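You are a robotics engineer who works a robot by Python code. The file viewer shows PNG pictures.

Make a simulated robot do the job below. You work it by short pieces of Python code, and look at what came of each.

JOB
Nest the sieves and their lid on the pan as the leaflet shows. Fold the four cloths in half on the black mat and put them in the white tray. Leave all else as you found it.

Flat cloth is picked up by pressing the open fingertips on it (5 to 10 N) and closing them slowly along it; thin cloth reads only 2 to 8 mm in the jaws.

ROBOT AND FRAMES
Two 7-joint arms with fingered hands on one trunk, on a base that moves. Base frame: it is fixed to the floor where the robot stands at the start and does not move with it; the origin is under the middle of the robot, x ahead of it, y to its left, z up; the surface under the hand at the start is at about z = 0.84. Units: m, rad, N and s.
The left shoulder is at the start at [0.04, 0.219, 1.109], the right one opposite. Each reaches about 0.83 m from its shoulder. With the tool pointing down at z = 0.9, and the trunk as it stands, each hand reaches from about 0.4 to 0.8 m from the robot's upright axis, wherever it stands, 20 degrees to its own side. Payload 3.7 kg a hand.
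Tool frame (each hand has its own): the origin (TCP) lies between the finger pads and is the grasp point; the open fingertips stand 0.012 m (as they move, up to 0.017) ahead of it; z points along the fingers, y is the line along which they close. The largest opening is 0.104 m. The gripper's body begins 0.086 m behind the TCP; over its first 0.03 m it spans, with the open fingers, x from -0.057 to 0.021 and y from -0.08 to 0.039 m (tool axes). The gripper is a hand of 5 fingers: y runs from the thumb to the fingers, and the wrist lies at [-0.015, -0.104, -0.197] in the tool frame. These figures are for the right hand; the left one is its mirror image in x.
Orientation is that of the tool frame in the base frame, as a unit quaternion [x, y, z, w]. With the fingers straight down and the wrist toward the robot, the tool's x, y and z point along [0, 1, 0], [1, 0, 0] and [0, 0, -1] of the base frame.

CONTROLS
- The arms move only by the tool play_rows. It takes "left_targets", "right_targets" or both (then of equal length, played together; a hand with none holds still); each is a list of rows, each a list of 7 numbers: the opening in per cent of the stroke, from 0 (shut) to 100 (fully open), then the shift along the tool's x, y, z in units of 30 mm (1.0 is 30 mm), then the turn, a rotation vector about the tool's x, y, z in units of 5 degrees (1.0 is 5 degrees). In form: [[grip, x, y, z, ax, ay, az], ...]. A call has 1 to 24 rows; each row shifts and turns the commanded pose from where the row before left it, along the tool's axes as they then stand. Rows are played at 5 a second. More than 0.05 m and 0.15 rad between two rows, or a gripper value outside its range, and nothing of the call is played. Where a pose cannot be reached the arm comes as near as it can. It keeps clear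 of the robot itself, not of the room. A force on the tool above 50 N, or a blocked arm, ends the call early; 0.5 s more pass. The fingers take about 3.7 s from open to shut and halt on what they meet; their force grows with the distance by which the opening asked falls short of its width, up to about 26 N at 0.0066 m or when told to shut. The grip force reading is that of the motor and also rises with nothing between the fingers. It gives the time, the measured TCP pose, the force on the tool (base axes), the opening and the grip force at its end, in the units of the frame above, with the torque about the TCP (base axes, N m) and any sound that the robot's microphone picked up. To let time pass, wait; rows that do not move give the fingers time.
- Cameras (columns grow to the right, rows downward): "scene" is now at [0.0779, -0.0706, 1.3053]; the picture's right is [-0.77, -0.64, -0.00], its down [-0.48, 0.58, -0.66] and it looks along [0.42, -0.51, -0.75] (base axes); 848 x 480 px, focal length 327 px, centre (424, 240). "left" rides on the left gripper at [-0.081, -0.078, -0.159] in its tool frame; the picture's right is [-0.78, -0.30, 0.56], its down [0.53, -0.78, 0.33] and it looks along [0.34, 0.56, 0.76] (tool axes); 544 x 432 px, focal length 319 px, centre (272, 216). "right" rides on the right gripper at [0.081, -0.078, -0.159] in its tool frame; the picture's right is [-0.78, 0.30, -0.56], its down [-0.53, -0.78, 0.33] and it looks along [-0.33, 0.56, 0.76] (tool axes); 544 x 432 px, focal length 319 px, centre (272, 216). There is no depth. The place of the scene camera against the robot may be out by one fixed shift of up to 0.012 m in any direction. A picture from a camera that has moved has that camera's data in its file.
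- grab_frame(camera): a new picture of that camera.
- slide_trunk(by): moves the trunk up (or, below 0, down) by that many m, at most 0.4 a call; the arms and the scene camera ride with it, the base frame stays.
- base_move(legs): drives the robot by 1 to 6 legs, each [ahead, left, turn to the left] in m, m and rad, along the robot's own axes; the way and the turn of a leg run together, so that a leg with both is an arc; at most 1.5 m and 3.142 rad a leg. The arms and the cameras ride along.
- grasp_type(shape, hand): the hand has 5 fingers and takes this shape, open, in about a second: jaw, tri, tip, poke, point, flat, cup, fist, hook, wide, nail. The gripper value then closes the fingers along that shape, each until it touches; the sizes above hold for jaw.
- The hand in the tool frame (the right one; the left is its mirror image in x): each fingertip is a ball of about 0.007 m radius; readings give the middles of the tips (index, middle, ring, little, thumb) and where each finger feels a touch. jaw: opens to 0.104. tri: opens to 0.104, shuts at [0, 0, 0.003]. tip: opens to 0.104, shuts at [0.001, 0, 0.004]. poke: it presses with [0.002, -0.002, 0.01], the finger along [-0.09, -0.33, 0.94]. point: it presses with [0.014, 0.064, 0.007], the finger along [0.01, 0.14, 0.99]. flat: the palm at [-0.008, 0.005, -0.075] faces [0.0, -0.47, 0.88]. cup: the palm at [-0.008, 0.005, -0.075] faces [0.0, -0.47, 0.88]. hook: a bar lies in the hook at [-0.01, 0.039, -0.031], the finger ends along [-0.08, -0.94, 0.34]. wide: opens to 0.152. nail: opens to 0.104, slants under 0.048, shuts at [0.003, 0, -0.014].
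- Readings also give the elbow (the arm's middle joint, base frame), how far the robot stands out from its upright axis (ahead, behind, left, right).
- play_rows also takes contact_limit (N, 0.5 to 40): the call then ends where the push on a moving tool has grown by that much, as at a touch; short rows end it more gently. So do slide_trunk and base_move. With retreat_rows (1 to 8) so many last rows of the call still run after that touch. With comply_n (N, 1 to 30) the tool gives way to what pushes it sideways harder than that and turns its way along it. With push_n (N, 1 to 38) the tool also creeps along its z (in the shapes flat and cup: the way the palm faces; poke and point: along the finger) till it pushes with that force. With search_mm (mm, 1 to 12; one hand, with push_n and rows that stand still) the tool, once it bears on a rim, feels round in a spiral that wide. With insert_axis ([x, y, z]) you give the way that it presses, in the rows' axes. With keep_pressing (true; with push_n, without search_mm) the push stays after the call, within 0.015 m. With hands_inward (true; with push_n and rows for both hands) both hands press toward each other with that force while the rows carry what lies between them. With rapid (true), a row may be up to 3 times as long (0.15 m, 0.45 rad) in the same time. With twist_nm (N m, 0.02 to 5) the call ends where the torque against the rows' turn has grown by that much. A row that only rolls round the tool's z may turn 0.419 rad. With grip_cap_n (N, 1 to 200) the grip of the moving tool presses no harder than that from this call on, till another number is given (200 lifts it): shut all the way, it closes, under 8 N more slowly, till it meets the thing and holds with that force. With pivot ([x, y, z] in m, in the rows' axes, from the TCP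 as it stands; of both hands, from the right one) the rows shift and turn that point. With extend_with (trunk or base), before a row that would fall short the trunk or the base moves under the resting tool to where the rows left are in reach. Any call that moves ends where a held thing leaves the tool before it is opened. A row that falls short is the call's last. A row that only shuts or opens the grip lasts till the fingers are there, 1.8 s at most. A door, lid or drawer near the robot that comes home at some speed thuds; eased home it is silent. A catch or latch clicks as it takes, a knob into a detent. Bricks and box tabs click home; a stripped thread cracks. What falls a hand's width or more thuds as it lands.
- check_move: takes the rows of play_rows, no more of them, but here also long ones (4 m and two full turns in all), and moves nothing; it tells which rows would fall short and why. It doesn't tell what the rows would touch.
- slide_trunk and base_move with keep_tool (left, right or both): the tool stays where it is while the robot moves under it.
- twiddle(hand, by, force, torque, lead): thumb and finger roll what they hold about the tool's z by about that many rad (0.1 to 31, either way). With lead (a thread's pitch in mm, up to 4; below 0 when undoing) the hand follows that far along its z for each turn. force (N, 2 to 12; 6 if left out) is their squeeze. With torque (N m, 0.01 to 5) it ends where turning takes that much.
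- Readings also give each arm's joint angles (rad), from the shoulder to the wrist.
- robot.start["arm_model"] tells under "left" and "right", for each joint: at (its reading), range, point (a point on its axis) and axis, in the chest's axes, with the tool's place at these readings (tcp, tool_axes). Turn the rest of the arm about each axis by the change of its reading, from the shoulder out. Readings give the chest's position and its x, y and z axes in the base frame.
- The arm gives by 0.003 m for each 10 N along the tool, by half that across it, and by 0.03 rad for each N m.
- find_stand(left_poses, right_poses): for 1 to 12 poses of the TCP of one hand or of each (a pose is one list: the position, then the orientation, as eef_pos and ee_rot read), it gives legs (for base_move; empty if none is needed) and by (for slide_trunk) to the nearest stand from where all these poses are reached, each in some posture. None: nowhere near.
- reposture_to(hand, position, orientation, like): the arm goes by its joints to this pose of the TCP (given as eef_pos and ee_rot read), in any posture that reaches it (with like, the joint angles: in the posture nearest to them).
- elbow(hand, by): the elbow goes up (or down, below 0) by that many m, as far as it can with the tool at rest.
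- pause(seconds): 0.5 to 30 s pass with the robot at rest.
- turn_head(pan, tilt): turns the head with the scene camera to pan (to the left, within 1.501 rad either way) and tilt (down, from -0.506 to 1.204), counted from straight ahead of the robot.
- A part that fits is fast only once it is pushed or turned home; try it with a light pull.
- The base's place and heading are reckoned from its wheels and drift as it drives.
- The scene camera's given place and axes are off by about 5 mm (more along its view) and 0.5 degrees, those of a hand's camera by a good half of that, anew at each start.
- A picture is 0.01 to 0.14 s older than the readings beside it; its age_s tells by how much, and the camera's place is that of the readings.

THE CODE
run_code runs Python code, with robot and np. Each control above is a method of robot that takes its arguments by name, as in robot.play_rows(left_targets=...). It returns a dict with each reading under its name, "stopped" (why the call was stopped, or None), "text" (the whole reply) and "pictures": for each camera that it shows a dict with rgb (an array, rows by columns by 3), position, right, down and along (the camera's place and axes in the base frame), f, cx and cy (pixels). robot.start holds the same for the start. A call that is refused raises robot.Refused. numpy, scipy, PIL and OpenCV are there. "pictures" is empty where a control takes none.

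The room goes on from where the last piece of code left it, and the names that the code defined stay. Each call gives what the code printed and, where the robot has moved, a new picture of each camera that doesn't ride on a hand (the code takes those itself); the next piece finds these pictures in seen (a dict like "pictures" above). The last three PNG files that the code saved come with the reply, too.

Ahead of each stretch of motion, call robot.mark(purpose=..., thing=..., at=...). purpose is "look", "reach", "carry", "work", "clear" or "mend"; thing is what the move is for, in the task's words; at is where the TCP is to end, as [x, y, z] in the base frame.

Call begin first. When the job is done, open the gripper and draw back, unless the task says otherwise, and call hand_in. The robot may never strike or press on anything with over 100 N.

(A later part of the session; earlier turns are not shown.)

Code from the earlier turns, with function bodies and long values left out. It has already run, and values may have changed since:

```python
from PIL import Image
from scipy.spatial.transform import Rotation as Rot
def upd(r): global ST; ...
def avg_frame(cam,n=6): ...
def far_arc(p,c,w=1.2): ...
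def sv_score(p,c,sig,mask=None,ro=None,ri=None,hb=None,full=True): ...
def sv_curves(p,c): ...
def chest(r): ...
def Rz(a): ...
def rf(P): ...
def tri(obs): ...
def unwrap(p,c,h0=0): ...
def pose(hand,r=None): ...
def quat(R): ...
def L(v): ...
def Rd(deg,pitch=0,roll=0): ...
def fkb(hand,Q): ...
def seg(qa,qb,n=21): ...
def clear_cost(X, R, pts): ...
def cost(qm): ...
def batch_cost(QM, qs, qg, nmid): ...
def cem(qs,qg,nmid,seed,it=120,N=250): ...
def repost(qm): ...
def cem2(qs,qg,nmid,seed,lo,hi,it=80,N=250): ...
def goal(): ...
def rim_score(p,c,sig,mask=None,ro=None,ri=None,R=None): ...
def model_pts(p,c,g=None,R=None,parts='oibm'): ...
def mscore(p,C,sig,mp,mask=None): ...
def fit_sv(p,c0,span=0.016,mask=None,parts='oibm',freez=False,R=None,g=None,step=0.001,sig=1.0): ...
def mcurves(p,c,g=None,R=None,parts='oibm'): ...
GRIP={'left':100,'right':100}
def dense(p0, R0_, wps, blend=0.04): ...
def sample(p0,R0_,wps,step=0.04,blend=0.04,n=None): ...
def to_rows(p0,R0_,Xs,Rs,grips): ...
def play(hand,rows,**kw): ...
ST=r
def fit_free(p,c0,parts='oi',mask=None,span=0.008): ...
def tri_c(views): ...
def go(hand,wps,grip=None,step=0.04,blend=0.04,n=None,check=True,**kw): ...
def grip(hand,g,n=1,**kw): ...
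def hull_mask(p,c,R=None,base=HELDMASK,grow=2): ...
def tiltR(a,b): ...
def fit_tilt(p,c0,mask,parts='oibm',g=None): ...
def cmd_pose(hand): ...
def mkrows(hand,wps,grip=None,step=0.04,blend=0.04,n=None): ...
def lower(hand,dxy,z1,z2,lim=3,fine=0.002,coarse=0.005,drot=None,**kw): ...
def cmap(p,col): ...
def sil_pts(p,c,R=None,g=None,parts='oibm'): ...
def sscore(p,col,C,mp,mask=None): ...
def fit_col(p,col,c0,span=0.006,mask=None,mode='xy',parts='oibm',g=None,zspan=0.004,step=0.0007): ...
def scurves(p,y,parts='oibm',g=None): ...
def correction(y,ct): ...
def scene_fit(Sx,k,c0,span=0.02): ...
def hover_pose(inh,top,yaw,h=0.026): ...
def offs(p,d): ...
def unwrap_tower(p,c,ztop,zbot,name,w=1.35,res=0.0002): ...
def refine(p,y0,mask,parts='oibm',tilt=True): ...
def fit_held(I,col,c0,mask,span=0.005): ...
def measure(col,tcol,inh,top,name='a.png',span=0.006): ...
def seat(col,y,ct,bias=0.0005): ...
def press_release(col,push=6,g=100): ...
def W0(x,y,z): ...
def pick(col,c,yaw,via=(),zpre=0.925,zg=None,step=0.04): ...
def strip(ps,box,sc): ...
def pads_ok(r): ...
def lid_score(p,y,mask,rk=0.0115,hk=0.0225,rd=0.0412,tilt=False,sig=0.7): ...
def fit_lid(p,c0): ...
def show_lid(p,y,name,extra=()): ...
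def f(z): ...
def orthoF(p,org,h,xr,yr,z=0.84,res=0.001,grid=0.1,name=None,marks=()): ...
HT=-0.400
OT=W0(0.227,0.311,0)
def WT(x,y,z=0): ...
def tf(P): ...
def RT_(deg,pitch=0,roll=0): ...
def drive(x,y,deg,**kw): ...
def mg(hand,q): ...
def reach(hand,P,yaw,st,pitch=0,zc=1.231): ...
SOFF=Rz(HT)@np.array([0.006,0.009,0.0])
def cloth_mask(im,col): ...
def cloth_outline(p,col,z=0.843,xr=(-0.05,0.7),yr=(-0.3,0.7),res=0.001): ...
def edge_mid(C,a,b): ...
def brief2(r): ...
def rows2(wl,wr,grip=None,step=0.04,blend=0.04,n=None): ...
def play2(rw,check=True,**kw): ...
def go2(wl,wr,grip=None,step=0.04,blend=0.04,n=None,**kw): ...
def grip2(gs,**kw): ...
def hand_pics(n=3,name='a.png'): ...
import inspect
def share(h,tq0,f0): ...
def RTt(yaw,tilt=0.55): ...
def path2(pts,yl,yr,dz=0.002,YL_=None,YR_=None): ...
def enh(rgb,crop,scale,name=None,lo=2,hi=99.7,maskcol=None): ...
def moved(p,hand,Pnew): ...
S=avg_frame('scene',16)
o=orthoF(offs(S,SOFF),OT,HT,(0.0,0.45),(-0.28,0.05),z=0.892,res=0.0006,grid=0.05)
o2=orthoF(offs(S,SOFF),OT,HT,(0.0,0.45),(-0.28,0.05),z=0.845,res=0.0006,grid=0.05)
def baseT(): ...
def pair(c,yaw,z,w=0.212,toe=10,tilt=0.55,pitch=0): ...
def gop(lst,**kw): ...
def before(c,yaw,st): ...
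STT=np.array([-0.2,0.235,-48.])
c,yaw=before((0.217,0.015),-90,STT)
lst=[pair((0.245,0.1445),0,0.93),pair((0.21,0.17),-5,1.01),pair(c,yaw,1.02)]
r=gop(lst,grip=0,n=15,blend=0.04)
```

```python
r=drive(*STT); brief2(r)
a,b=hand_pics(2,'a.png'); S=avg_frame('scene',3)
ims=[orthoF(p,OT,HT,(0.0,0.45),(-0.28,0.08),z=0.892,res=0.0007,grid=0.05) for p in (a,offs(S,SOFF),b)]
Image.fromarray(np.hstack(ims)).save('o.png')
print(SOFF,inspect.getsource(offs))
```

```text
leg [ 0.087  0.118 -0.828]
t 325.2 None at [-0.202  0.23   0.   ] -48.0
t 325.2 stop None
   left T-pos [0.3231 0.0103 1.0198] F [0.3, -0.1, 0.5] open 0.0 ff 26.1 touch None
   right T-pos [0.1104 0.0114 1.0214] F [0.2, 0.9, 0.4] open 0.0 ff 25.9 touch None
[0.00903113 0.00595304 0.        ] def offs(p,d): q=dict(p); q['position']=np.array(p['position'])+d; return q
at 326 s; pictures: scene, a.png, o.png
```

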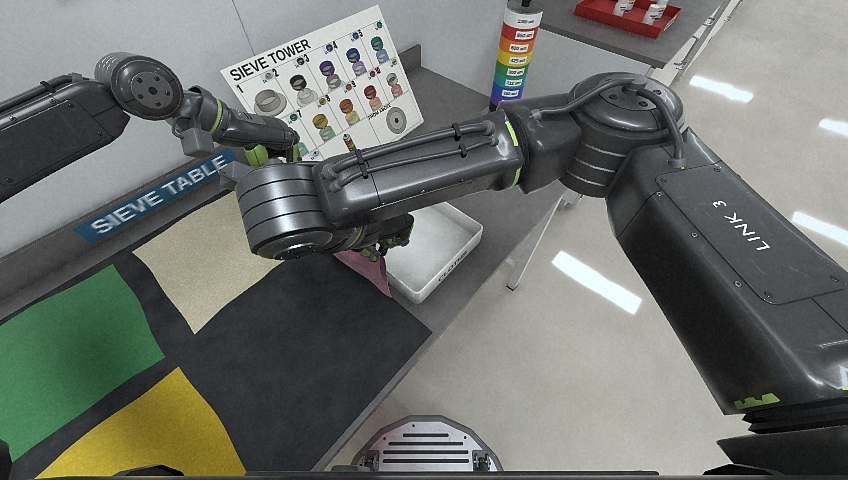

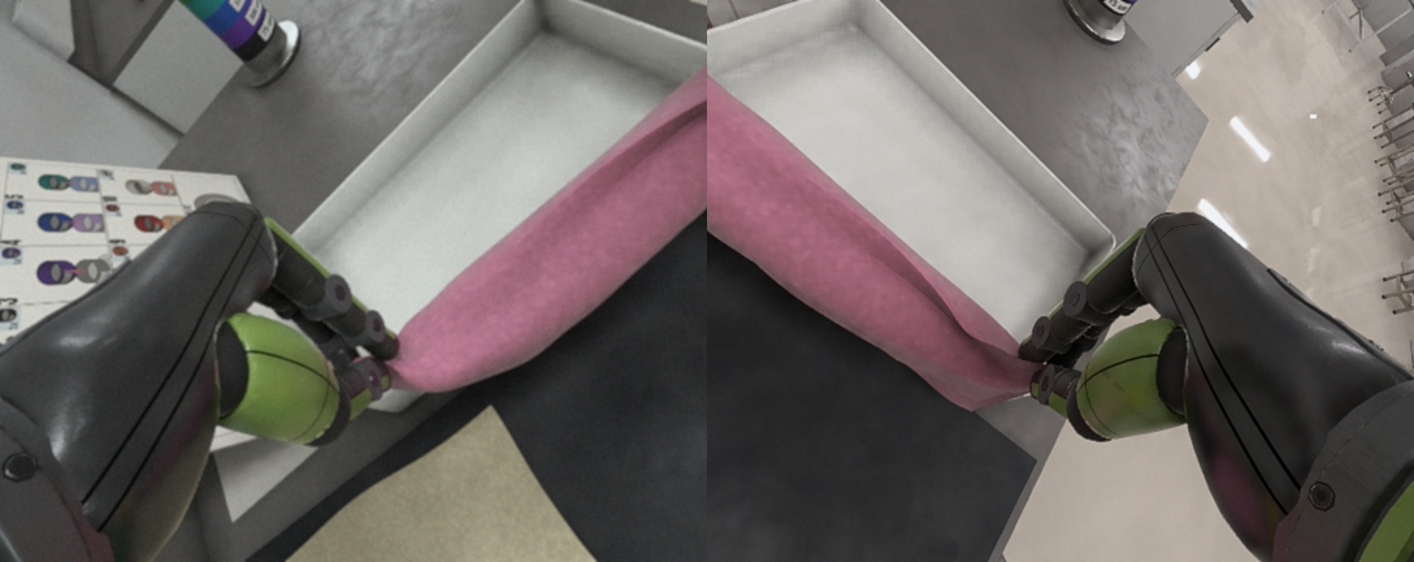

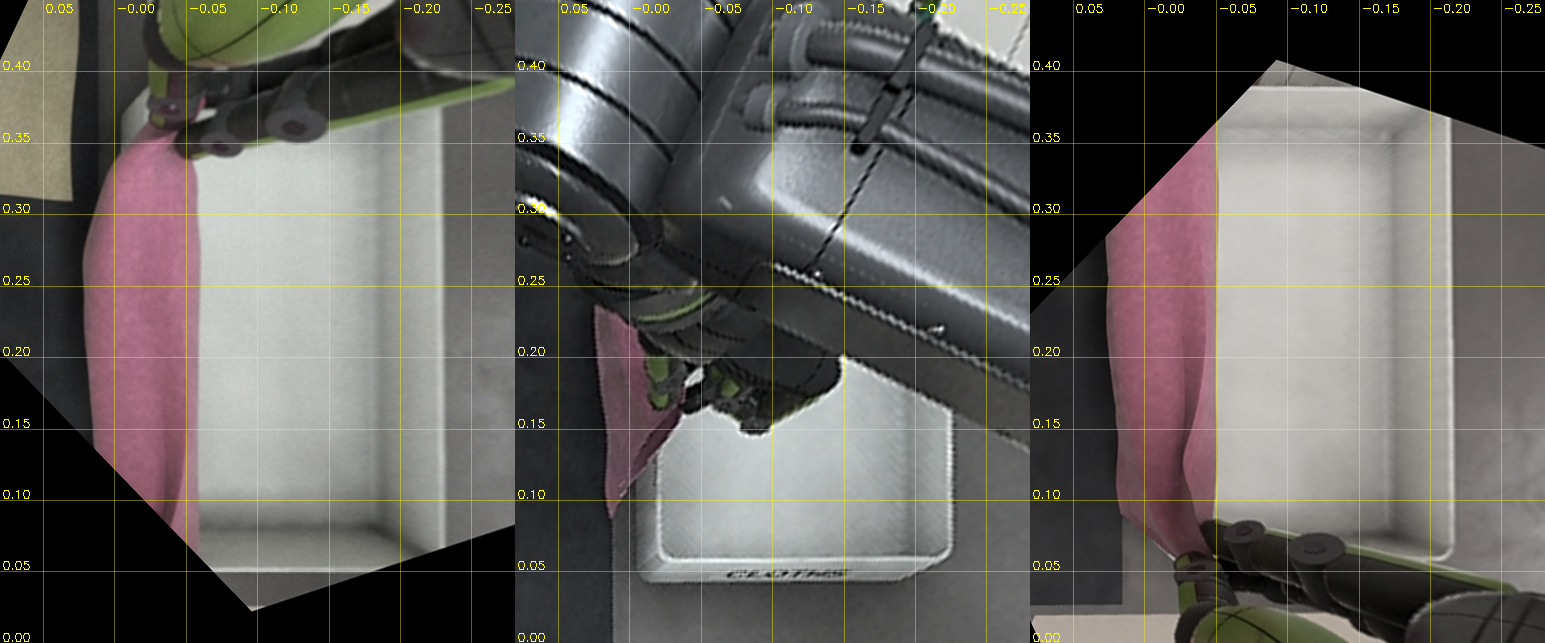

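```python
robot.mark(purpose='carry',thing='pink cloth',at=L(WT(0.111,-0.163,0.865)))
lst=[pair((0.217,0.0),-90,0.984),pair((0.217,-0.06),-90.5,0.95),pair((0.217,-0.13),-91.5,0.905),pair((0.217,-0.167),-92,0.872)]
r=gop(lst,grip=0,n=13,blend=0.03)
a,b=hand_pics(2,'a.png'); S=avg_frame('scene',3)
ims=[orthoF(p,OT,HT,(0.0,0.45),(-0.28,0.08),z=0.848,res=0.0007,grid=0.05) for p in (a,offs(S,SOFF),b)]
Image.fromarray(np.hstack(ims)).save('o.png')
```

```text
t 328.6 stop None
   left T-pos [ 0.3227 -0.171   0.8717] F [-0.1, 0.1, 0.9] open 0.0 ff 25.9 touch None
   right T-pos [ 0.1111 -0.1638  0.8738] F [0.6, 0.9, 0.6] open 0.0 ff 25.7 touch None
at 329 s; pictures: scene, a.png, o.png
```

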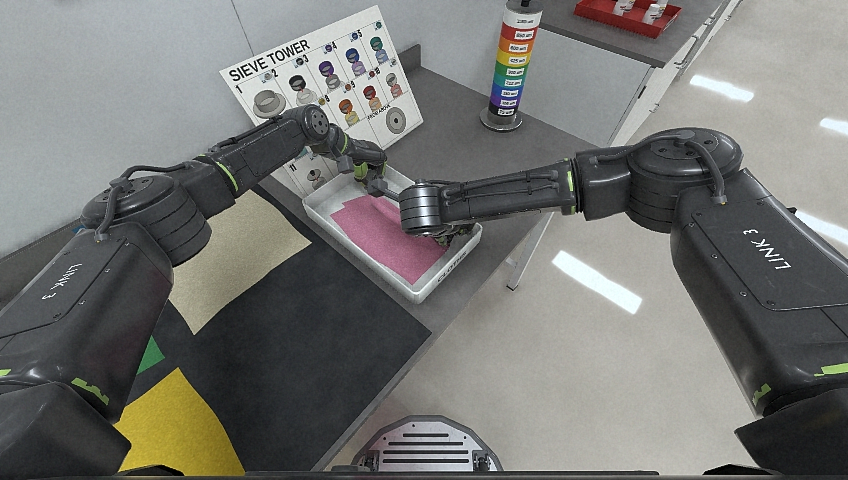

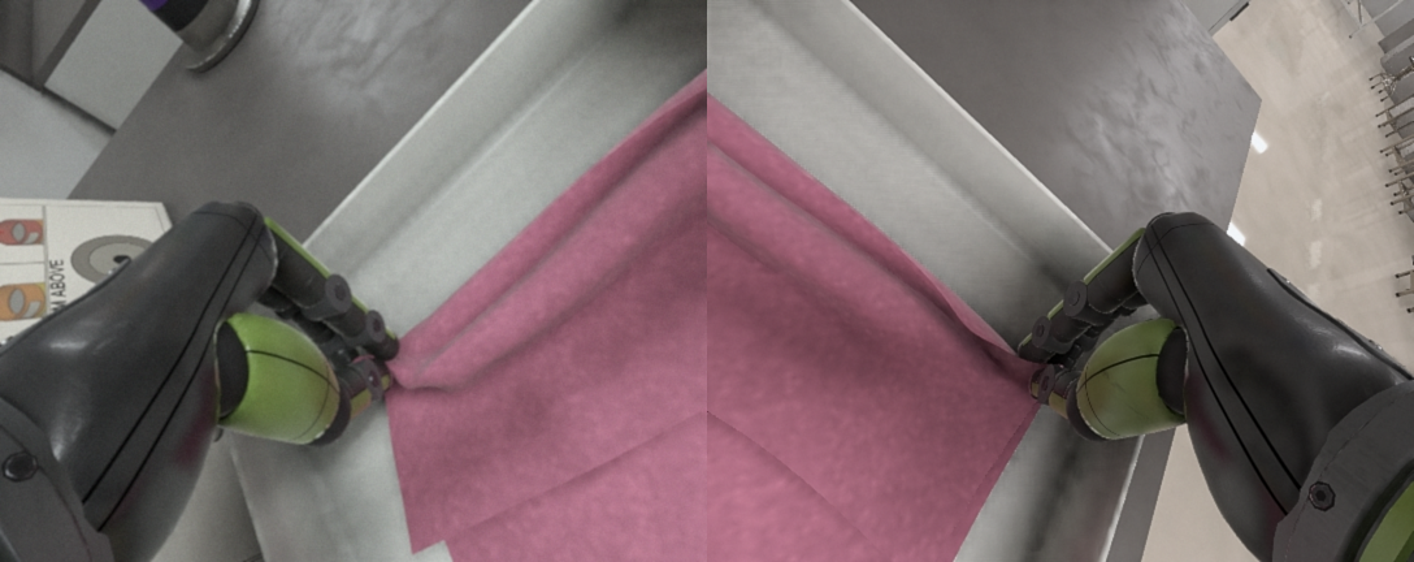

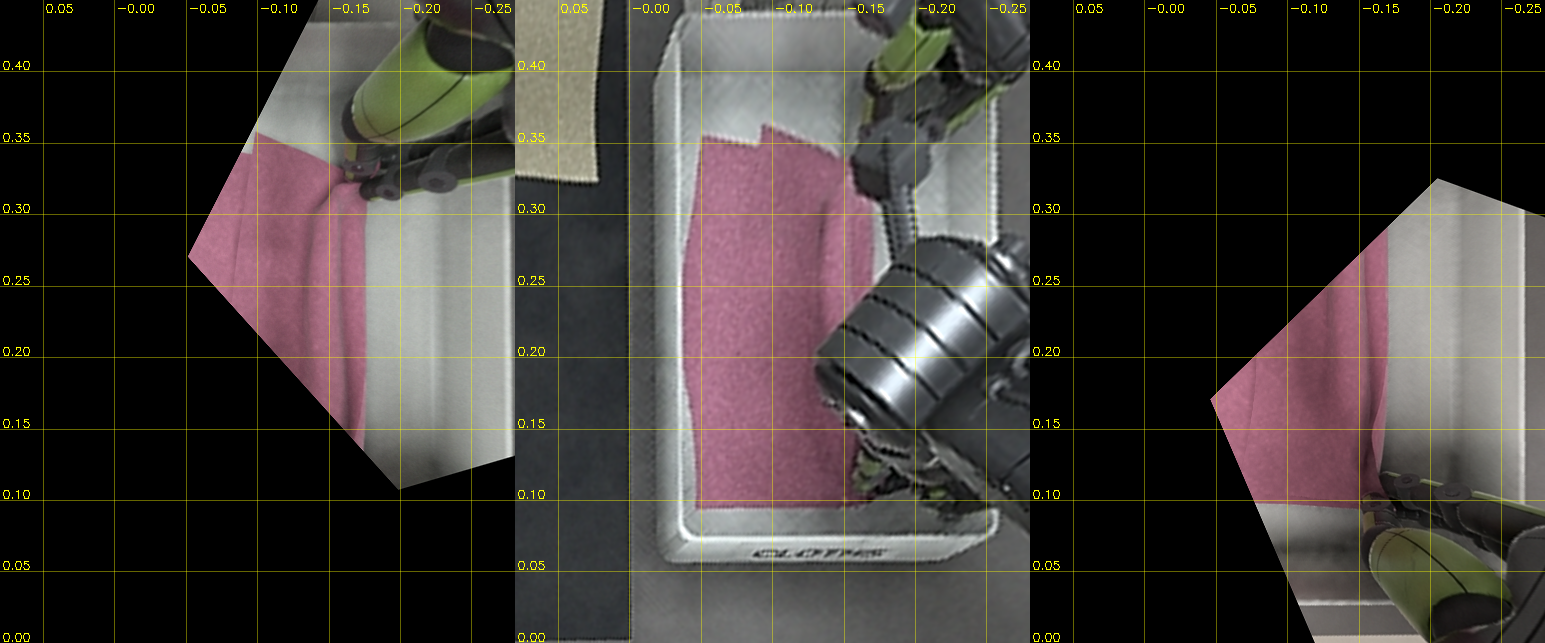

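```python
robot.mark(purpose='work',thing='pink cloth',at=L(WT(0.111,-0.148,0.872)))
r=go2([(WT(0.323,-0.143,0.872),RTt(-100))],[(WT(0.111,-0.148,0.873),RTt(-80))],grip=0,n=4)
a,b=hand_pics(2,'a.png'); S=avg_frame('scene',3)
ims=[orthoF(p,OT,HT,(0.0,0.45),(-0.28,0.08),z=0.848,res=0.0007,grid=0.05) for p in (a,offs(S,SOFF),b)]
Image.fromarray(np.hstack(ims)).save('o.png')
```

```text
t 329.9 stop None
   left T-pos [ 0.3234 -0.1428  0.8715] F [0.1, 0.0, 0.7] open 0.0 ff 25.8 touch None
   right T-pos [ 0.1111 -0.1478  0.8736] F [0.5, 0.7, 0.3] open 0.0 ff 26.4 touch None
at 330 s; pictures: scene, a.png, o.png
```

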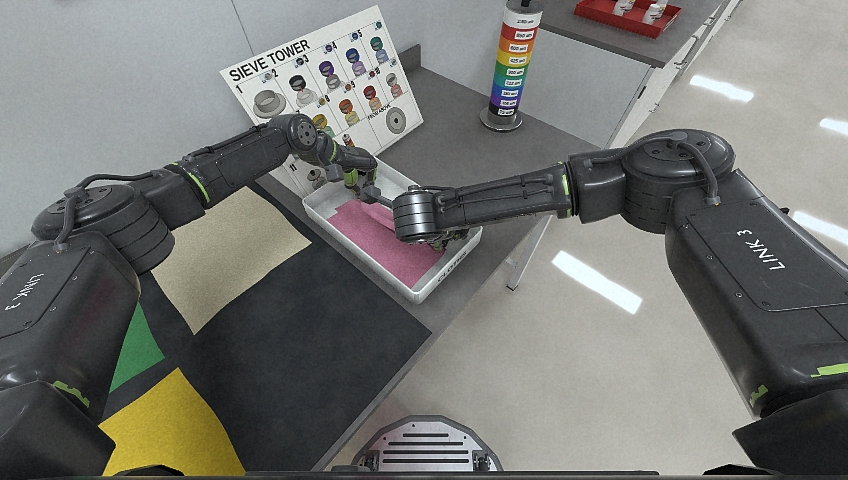

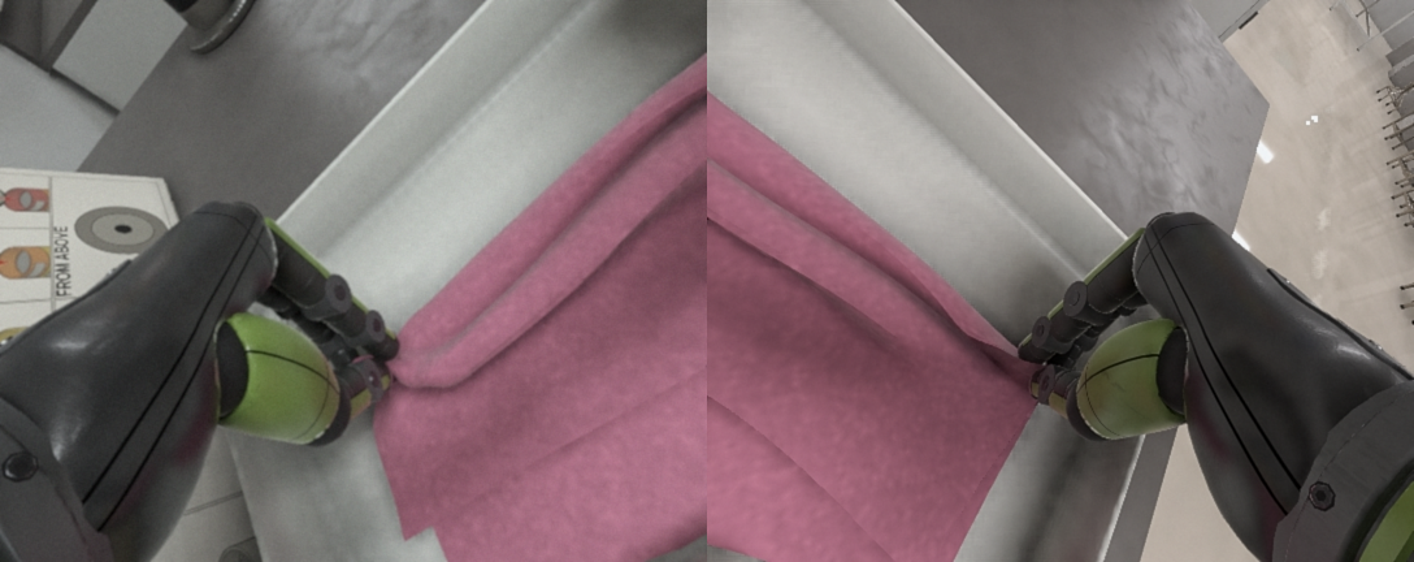

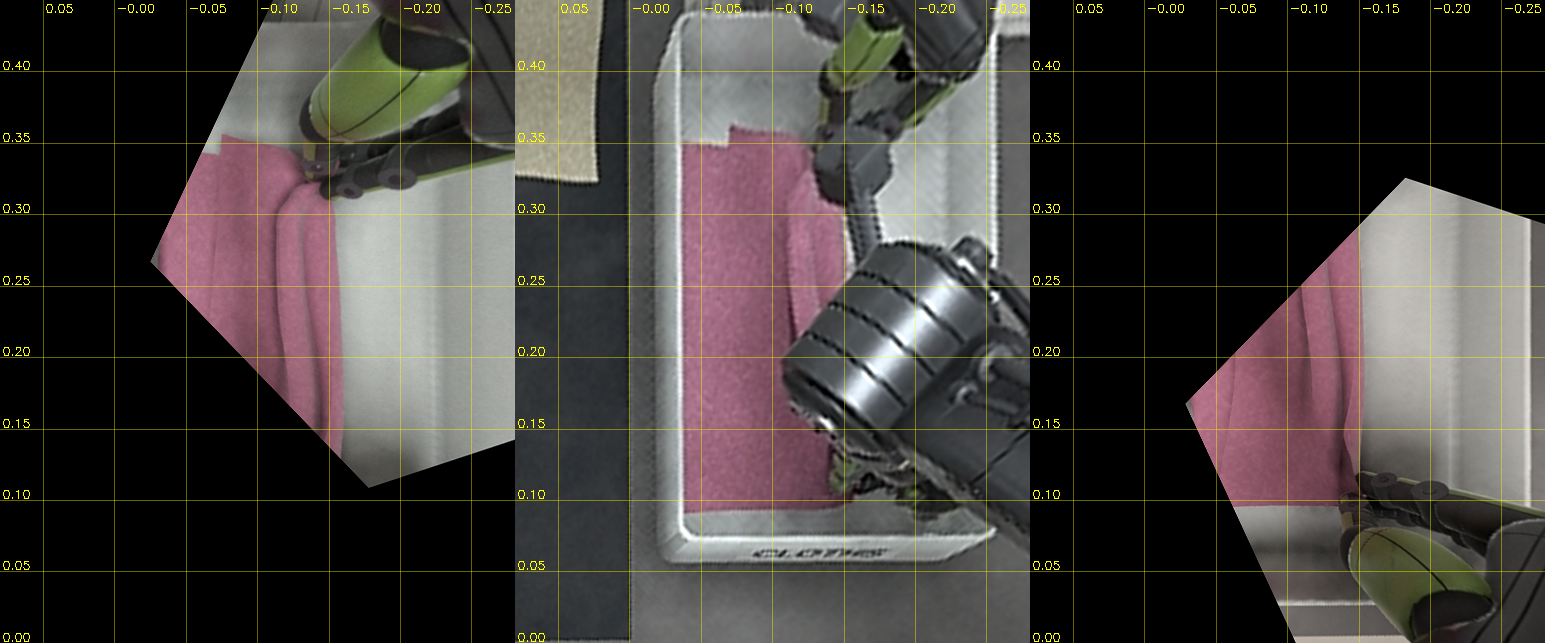

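```python
robot.mark(purpose='clear',thing='pink cloth',at=L(WT(0.111,-0.145,0.868)))
r=go2([(WT(0.323,-0.143,0.865),RTt(-100))],[(WT(0.111,-0.148,0.867),RTt(-80))],grip=0,n=2)
r=grip2([40])
a,b=hand_pics(2,'a.png'); S=avg_frame('scene',3)
ims=[orthoF(p,OT,HT,(0.0,0.45),(-0.28,0.08),z=0.848,res=0.0007,grid=0.05) for p in (a,offs(S,SOFF),b)]
Image.fromarray(np.hstack(ims)).save('o.png')
```

```text
t 330.5 stop None
   left T-pos [ 0.3234 -0.1434  0.865 ] F [-0.1, -0.3, 1.6] open 0.0 ff 26.5 touch None
   right T-pos [ 0.1109 -0.148   0.8665] F [0.6, 0.5, 1.2] open 0.0 ff 26.1 touch None
t 331.9 stop None
   left T-pos [ 0.3232 -0.1434  0.865 ] F [0.4, -0.2, 1.0] open 0.0432 ff 0.1 touch None
   right T-pos [ 0.1107 -0.148   0.8666] F [0.1, 0.8, 0.7] open 0.0423 ff 0.0 touch None
at 332 s; pictures: scene, a.png, o.png
```

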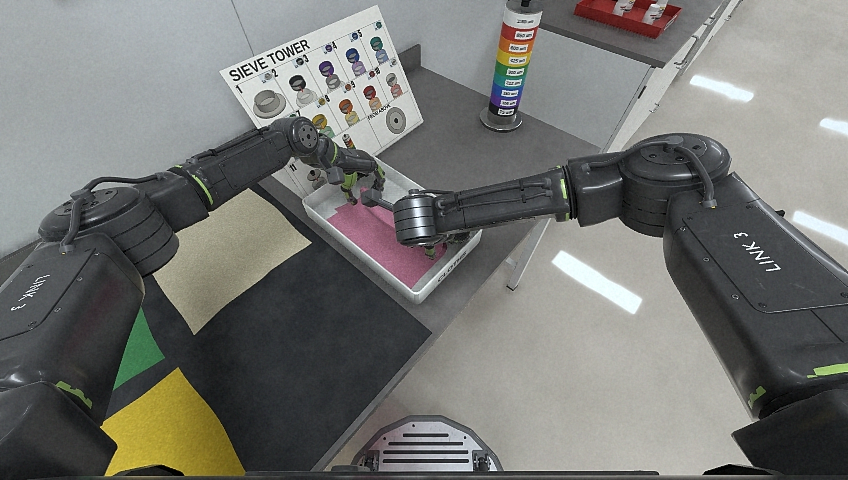

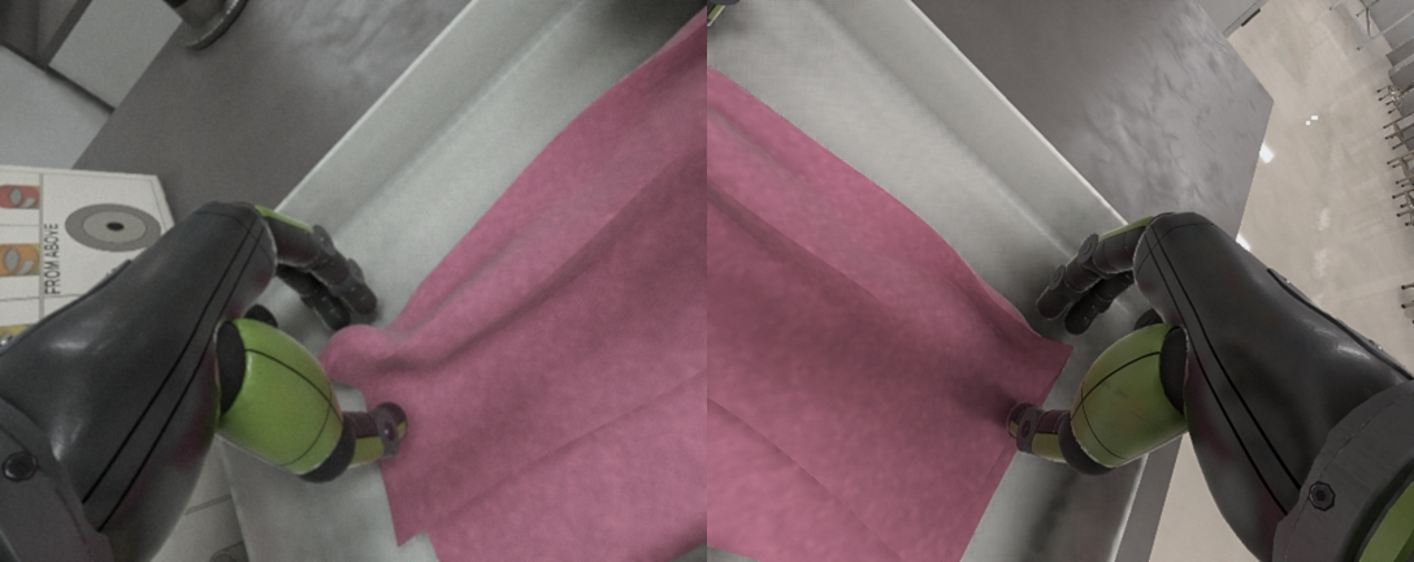

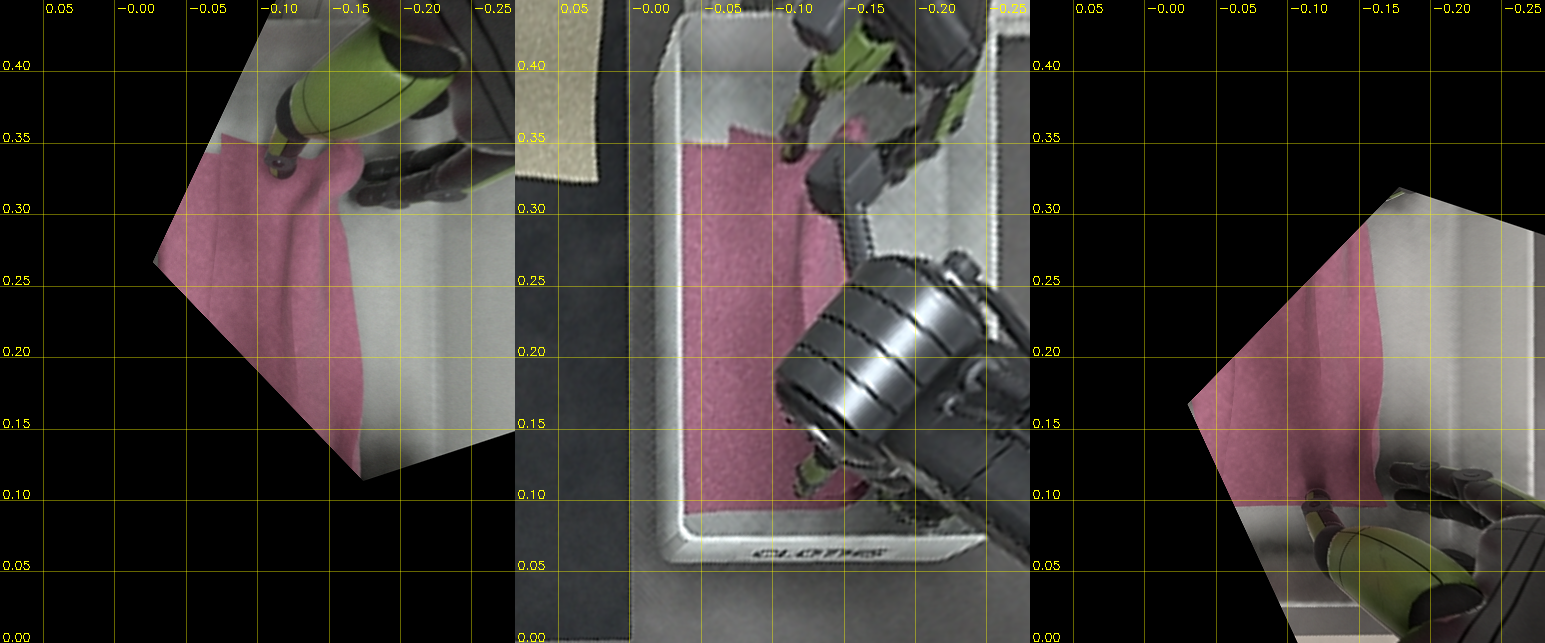

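```python
robot.mark(purpose='work',thing='pink cloth',at=L(WT(0.111,-0.138,0.868)))
r=go2([(WT(0.323,-0.121,0.863),RTt(-100))],[(WT(0.111,-0.138,0.866),RTt(-80))],grip=40,n=4)
a,b=hand_pics(2,'a.png'); S=avg_frame('scene',3)
ims=[orthoF(p,OT,HT,(0.0,0.45),(-0.28,0.08),z=0.848,res=0.0007,grid=0.05) for p in (a,offs(S,SOFF),b)]
Image.fromarray(np.hstack(ims)).save('o.png')
```

```text
t 333.2 stop None
   left T-pos [ 0.3232 -0.1212  0.8628] F [0.4, -0.2, 0.9] open 0.0432 ff 0.1 touch None
   right T-pos [ 0.1112 -0.1377  0.8654] F [0.2, 0.8, 0.5] open 0.0423 ff 0.0 touch None
at 333 s; pictures: scene, a.png, o.png
```

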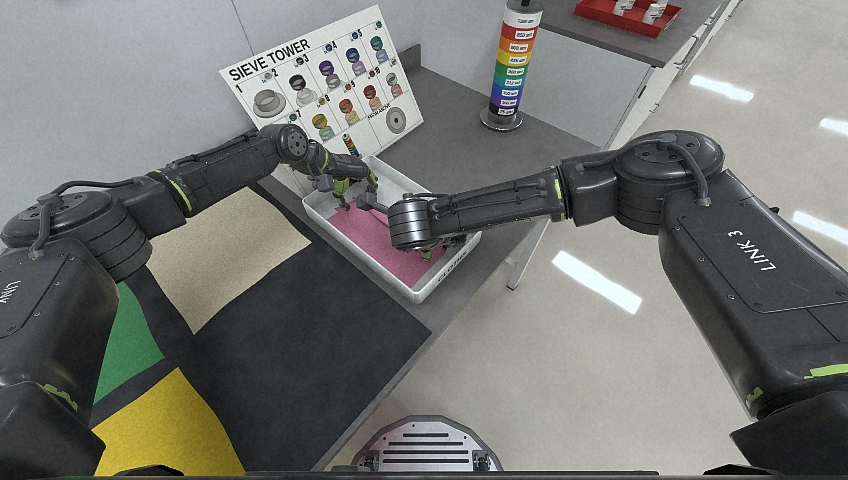

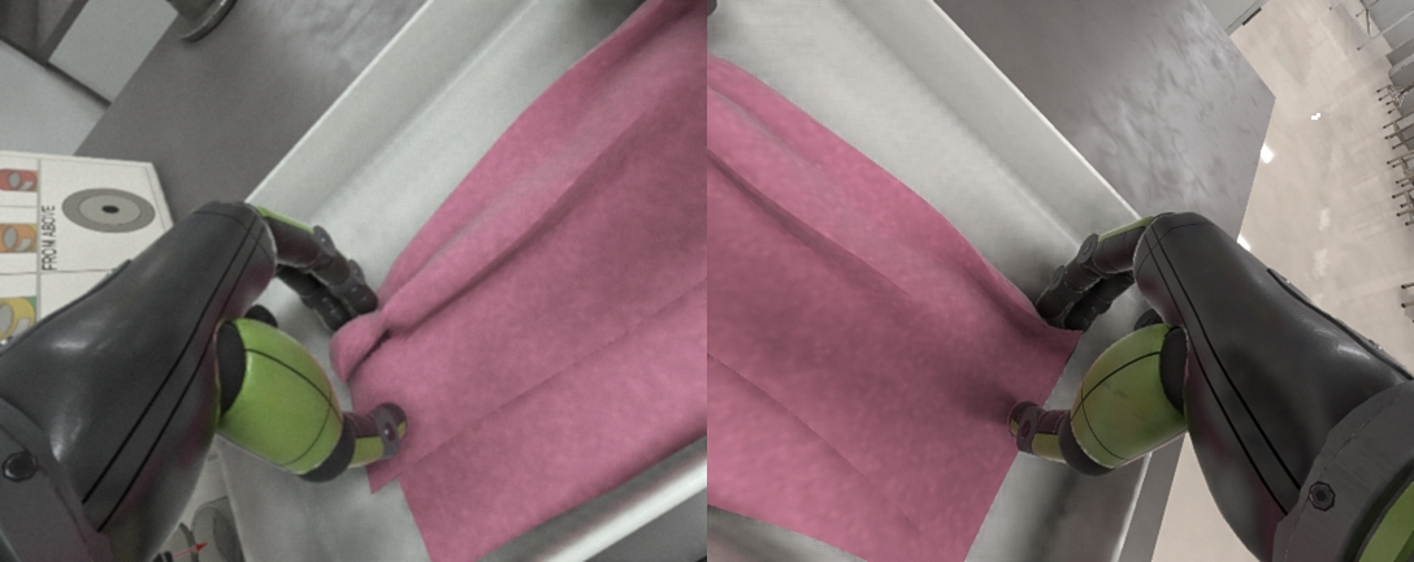

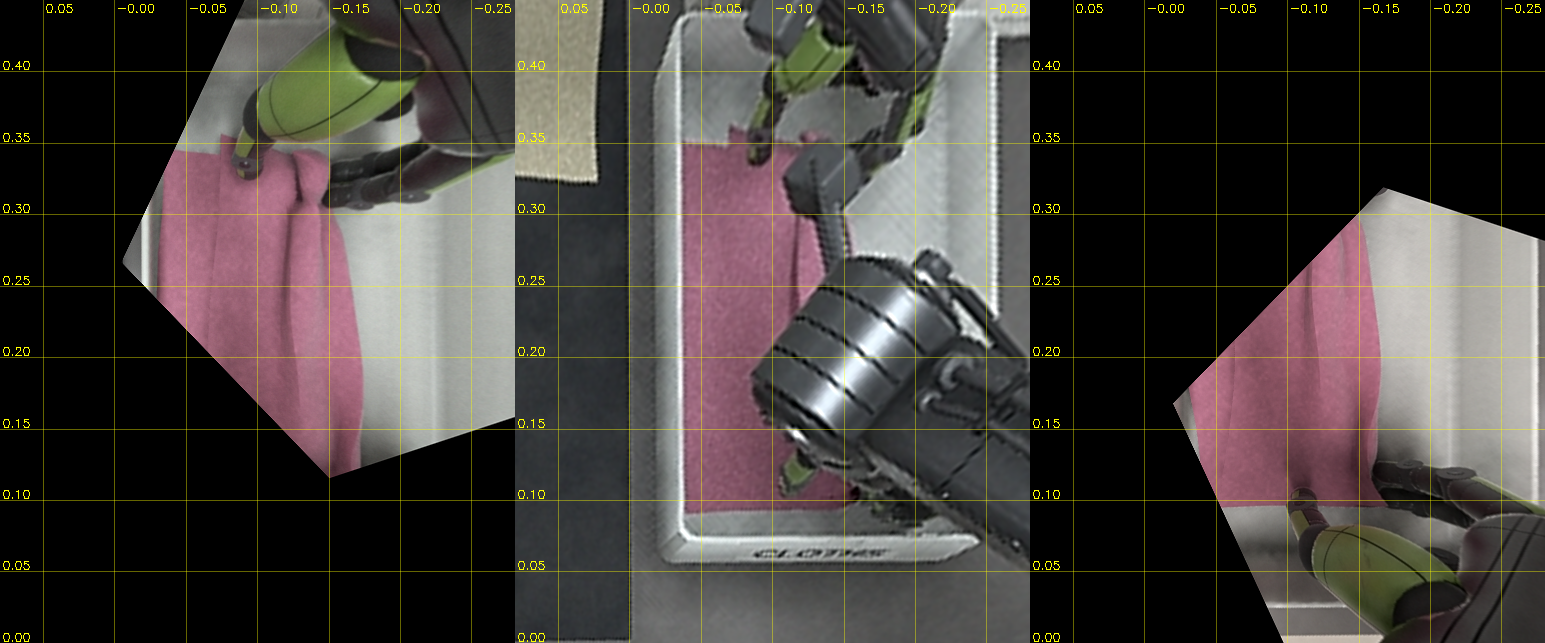

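```python
robot.mark(purpose='mend',thing='pink cloth',at=L(WT(0.339,-0.114,0.857)))
r=go('left',[(WT(0.339,-0.117,0.860),RTt(-100,-2))],grip=46,n=3)
r=upd(robot.play_rows(left_targets=[[46,0,0,0,0,0,0]]*3,push_n=3)); brief2(r)
a,b=hand_pics(2,'a.png')
orthoF(a,OT,HT,(0.25,0.4),(-0.2,0.0),z=0.845,res=0.0003,grid=0.02,name='o.png');
```

```text
t 334.3 stop None | pos [0.3847, -0.3027, 0.8597] F [0.2, -0.1, 0.6] T [0.06, 0.0, -0.03] open 0.0476 ff 0.1
t 335.0 stop None
   left T-pos [ 0.3394 -0.1167  0.858 ] F [0.6, -0.2, 1.2] open 0.0476 ff 0.1 touch None
   right T-pos [ 0.111  -0.1378  0.8654] F [0.2, 0.6, 0.7] open 0.0423 ff 0.0 touch None
at 335 s; pictures: scene, a.png, o.png
```

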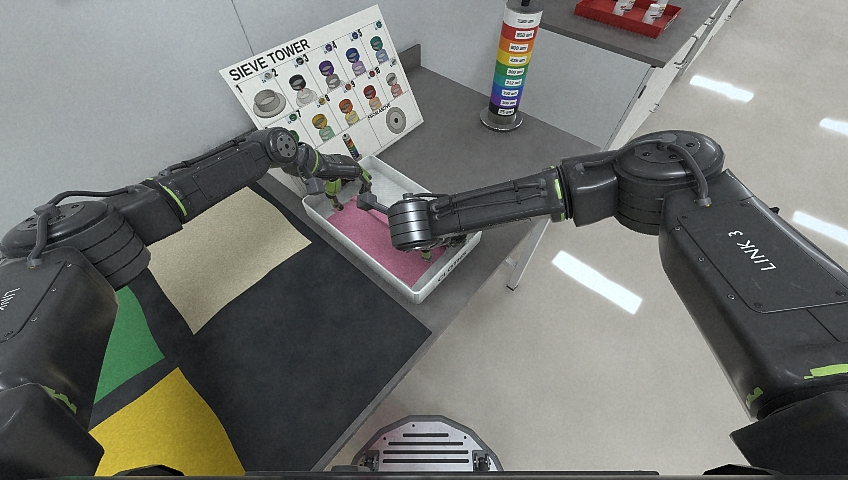

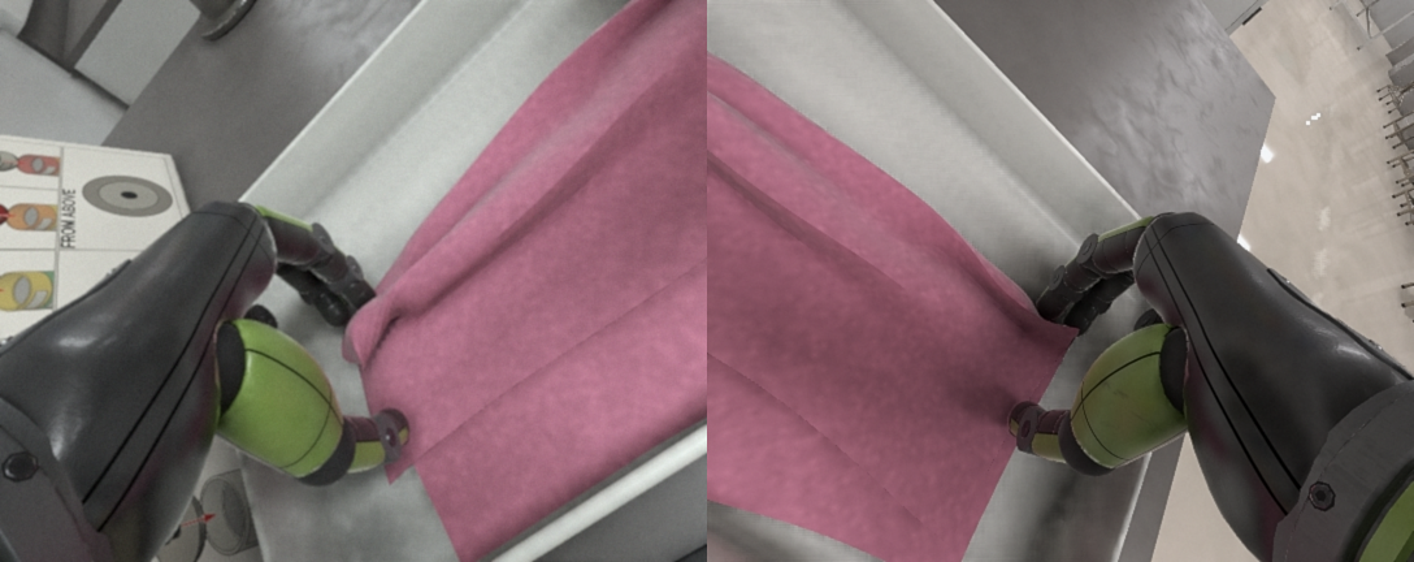

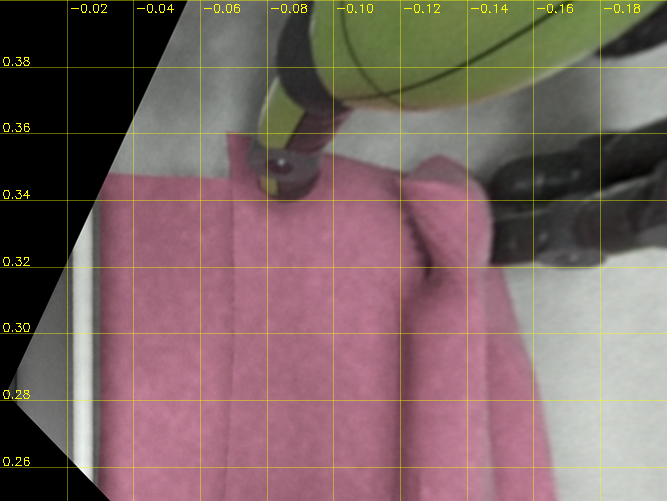

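```python
_,R=pose('left'); d=R.T@(Rz(HT)@np.array([0.004,0,-0.002]))/0.03
r=upd(robot.play_rows(left_targets=[[46]+list(d)+[0,0,0]]+[[46,0,0,0,0,0,0]]*3,push_n=4)); brief2(r)
d=R.T@(Rz(HT)@np.array([-0.002,0.002,0]))/0.03/5
r=upd(robot.play_rows(left_targets=[[g]+list(d)+[0,0,0] for g in (52,58,64,70,76)],push_n=4)); GRIP['left']=76; brief2(r)
a,b=hand_pics(2,'a.png')
orthoF(a,OT,HT,(0.25,0.4),(-0.2,0.0),z=0.845,res=0.0003,grid=0.02,name='o.png');
```

```text
t 336.1 stop None
   left T-pos [ 0.3431 -0.117   0.8583] F [-0.1, 0.2, 5.3] open 0.0473 ff 0.1 touch None
   right T-pos [ 0.1108 -0.1376  0.8653] F [-0.1, 0.8, 0.7] open 0.0423 ff 0.0 touch None
t 338.5 stop None
   left T-pos [ 0.3412 -0.1149  0.8573] F [0.7, 0.3, 4.4] open 0.0803 ff 11.0 touch None
   right T-pos [ 0.1108 -0.1377  0.8654] F [0.3, 0.8, 0.7] open 0.0423 ff 0.1 touch None
at 339 s; pictures: scene, a.png, o.png
```

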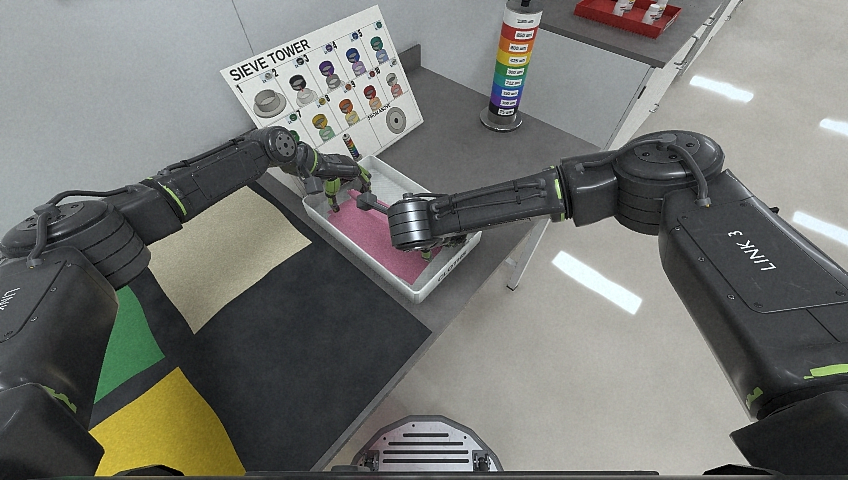

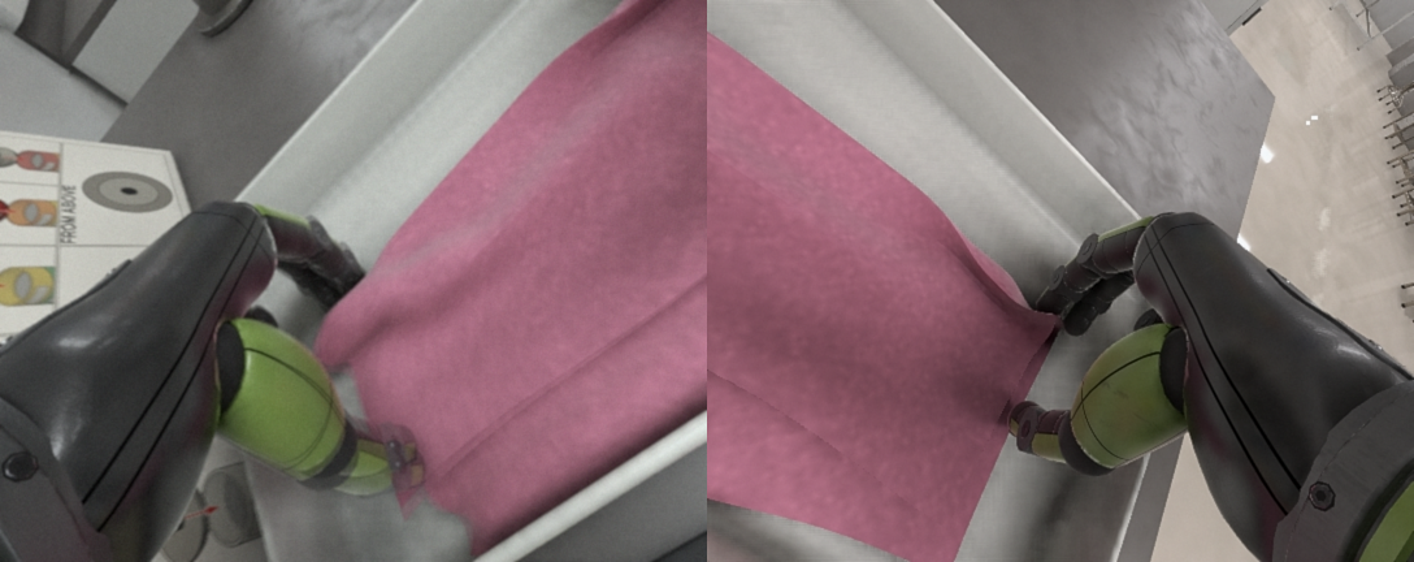

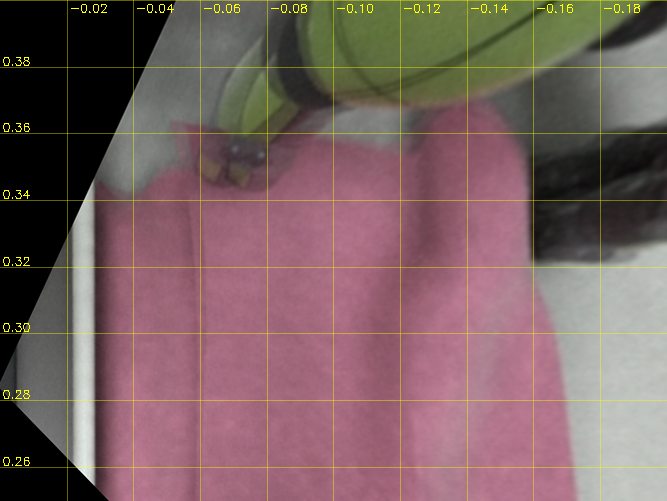

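```python
r=upd(robot.pause(seconds=0.5)); brief2(r); print(r['left_fingertips'])
a,b=hand_pics(3,'a.png'); S=avg_frame('scene',3)
ims=[orthoF(p,OT,HT,(0.03,0.42),(-0.25,0.03),z=0.848,res=0.0006,grid=0.05) for p in (a,offs(S,SOFF),b)]
Image.fromarray(np.hstack(ims)).save('o.png')
```

```text
t 339.4 stop None
   left T-pos [ 0.3415 -0.1149  0.8577] F [0.5, 0.0, 4.9] open 0.0606 ff 1.3 touch None
   right T-pos [ 0.1109 -0.1377  0.8653] F [0.2, 0.7, 0.6] open 0.0423 ff 0.0 touch None
[[-0.0091, 0.0353, 0.0046], [0.0092, 0.0358, 0.0037], [0.025, -0.0062, -0.0613], [0.0355, -0.0072, -0.0662], [0.0002, -0.0401, 0.0027]]
at 340 s; pictures: scene, a.png, o.png
```

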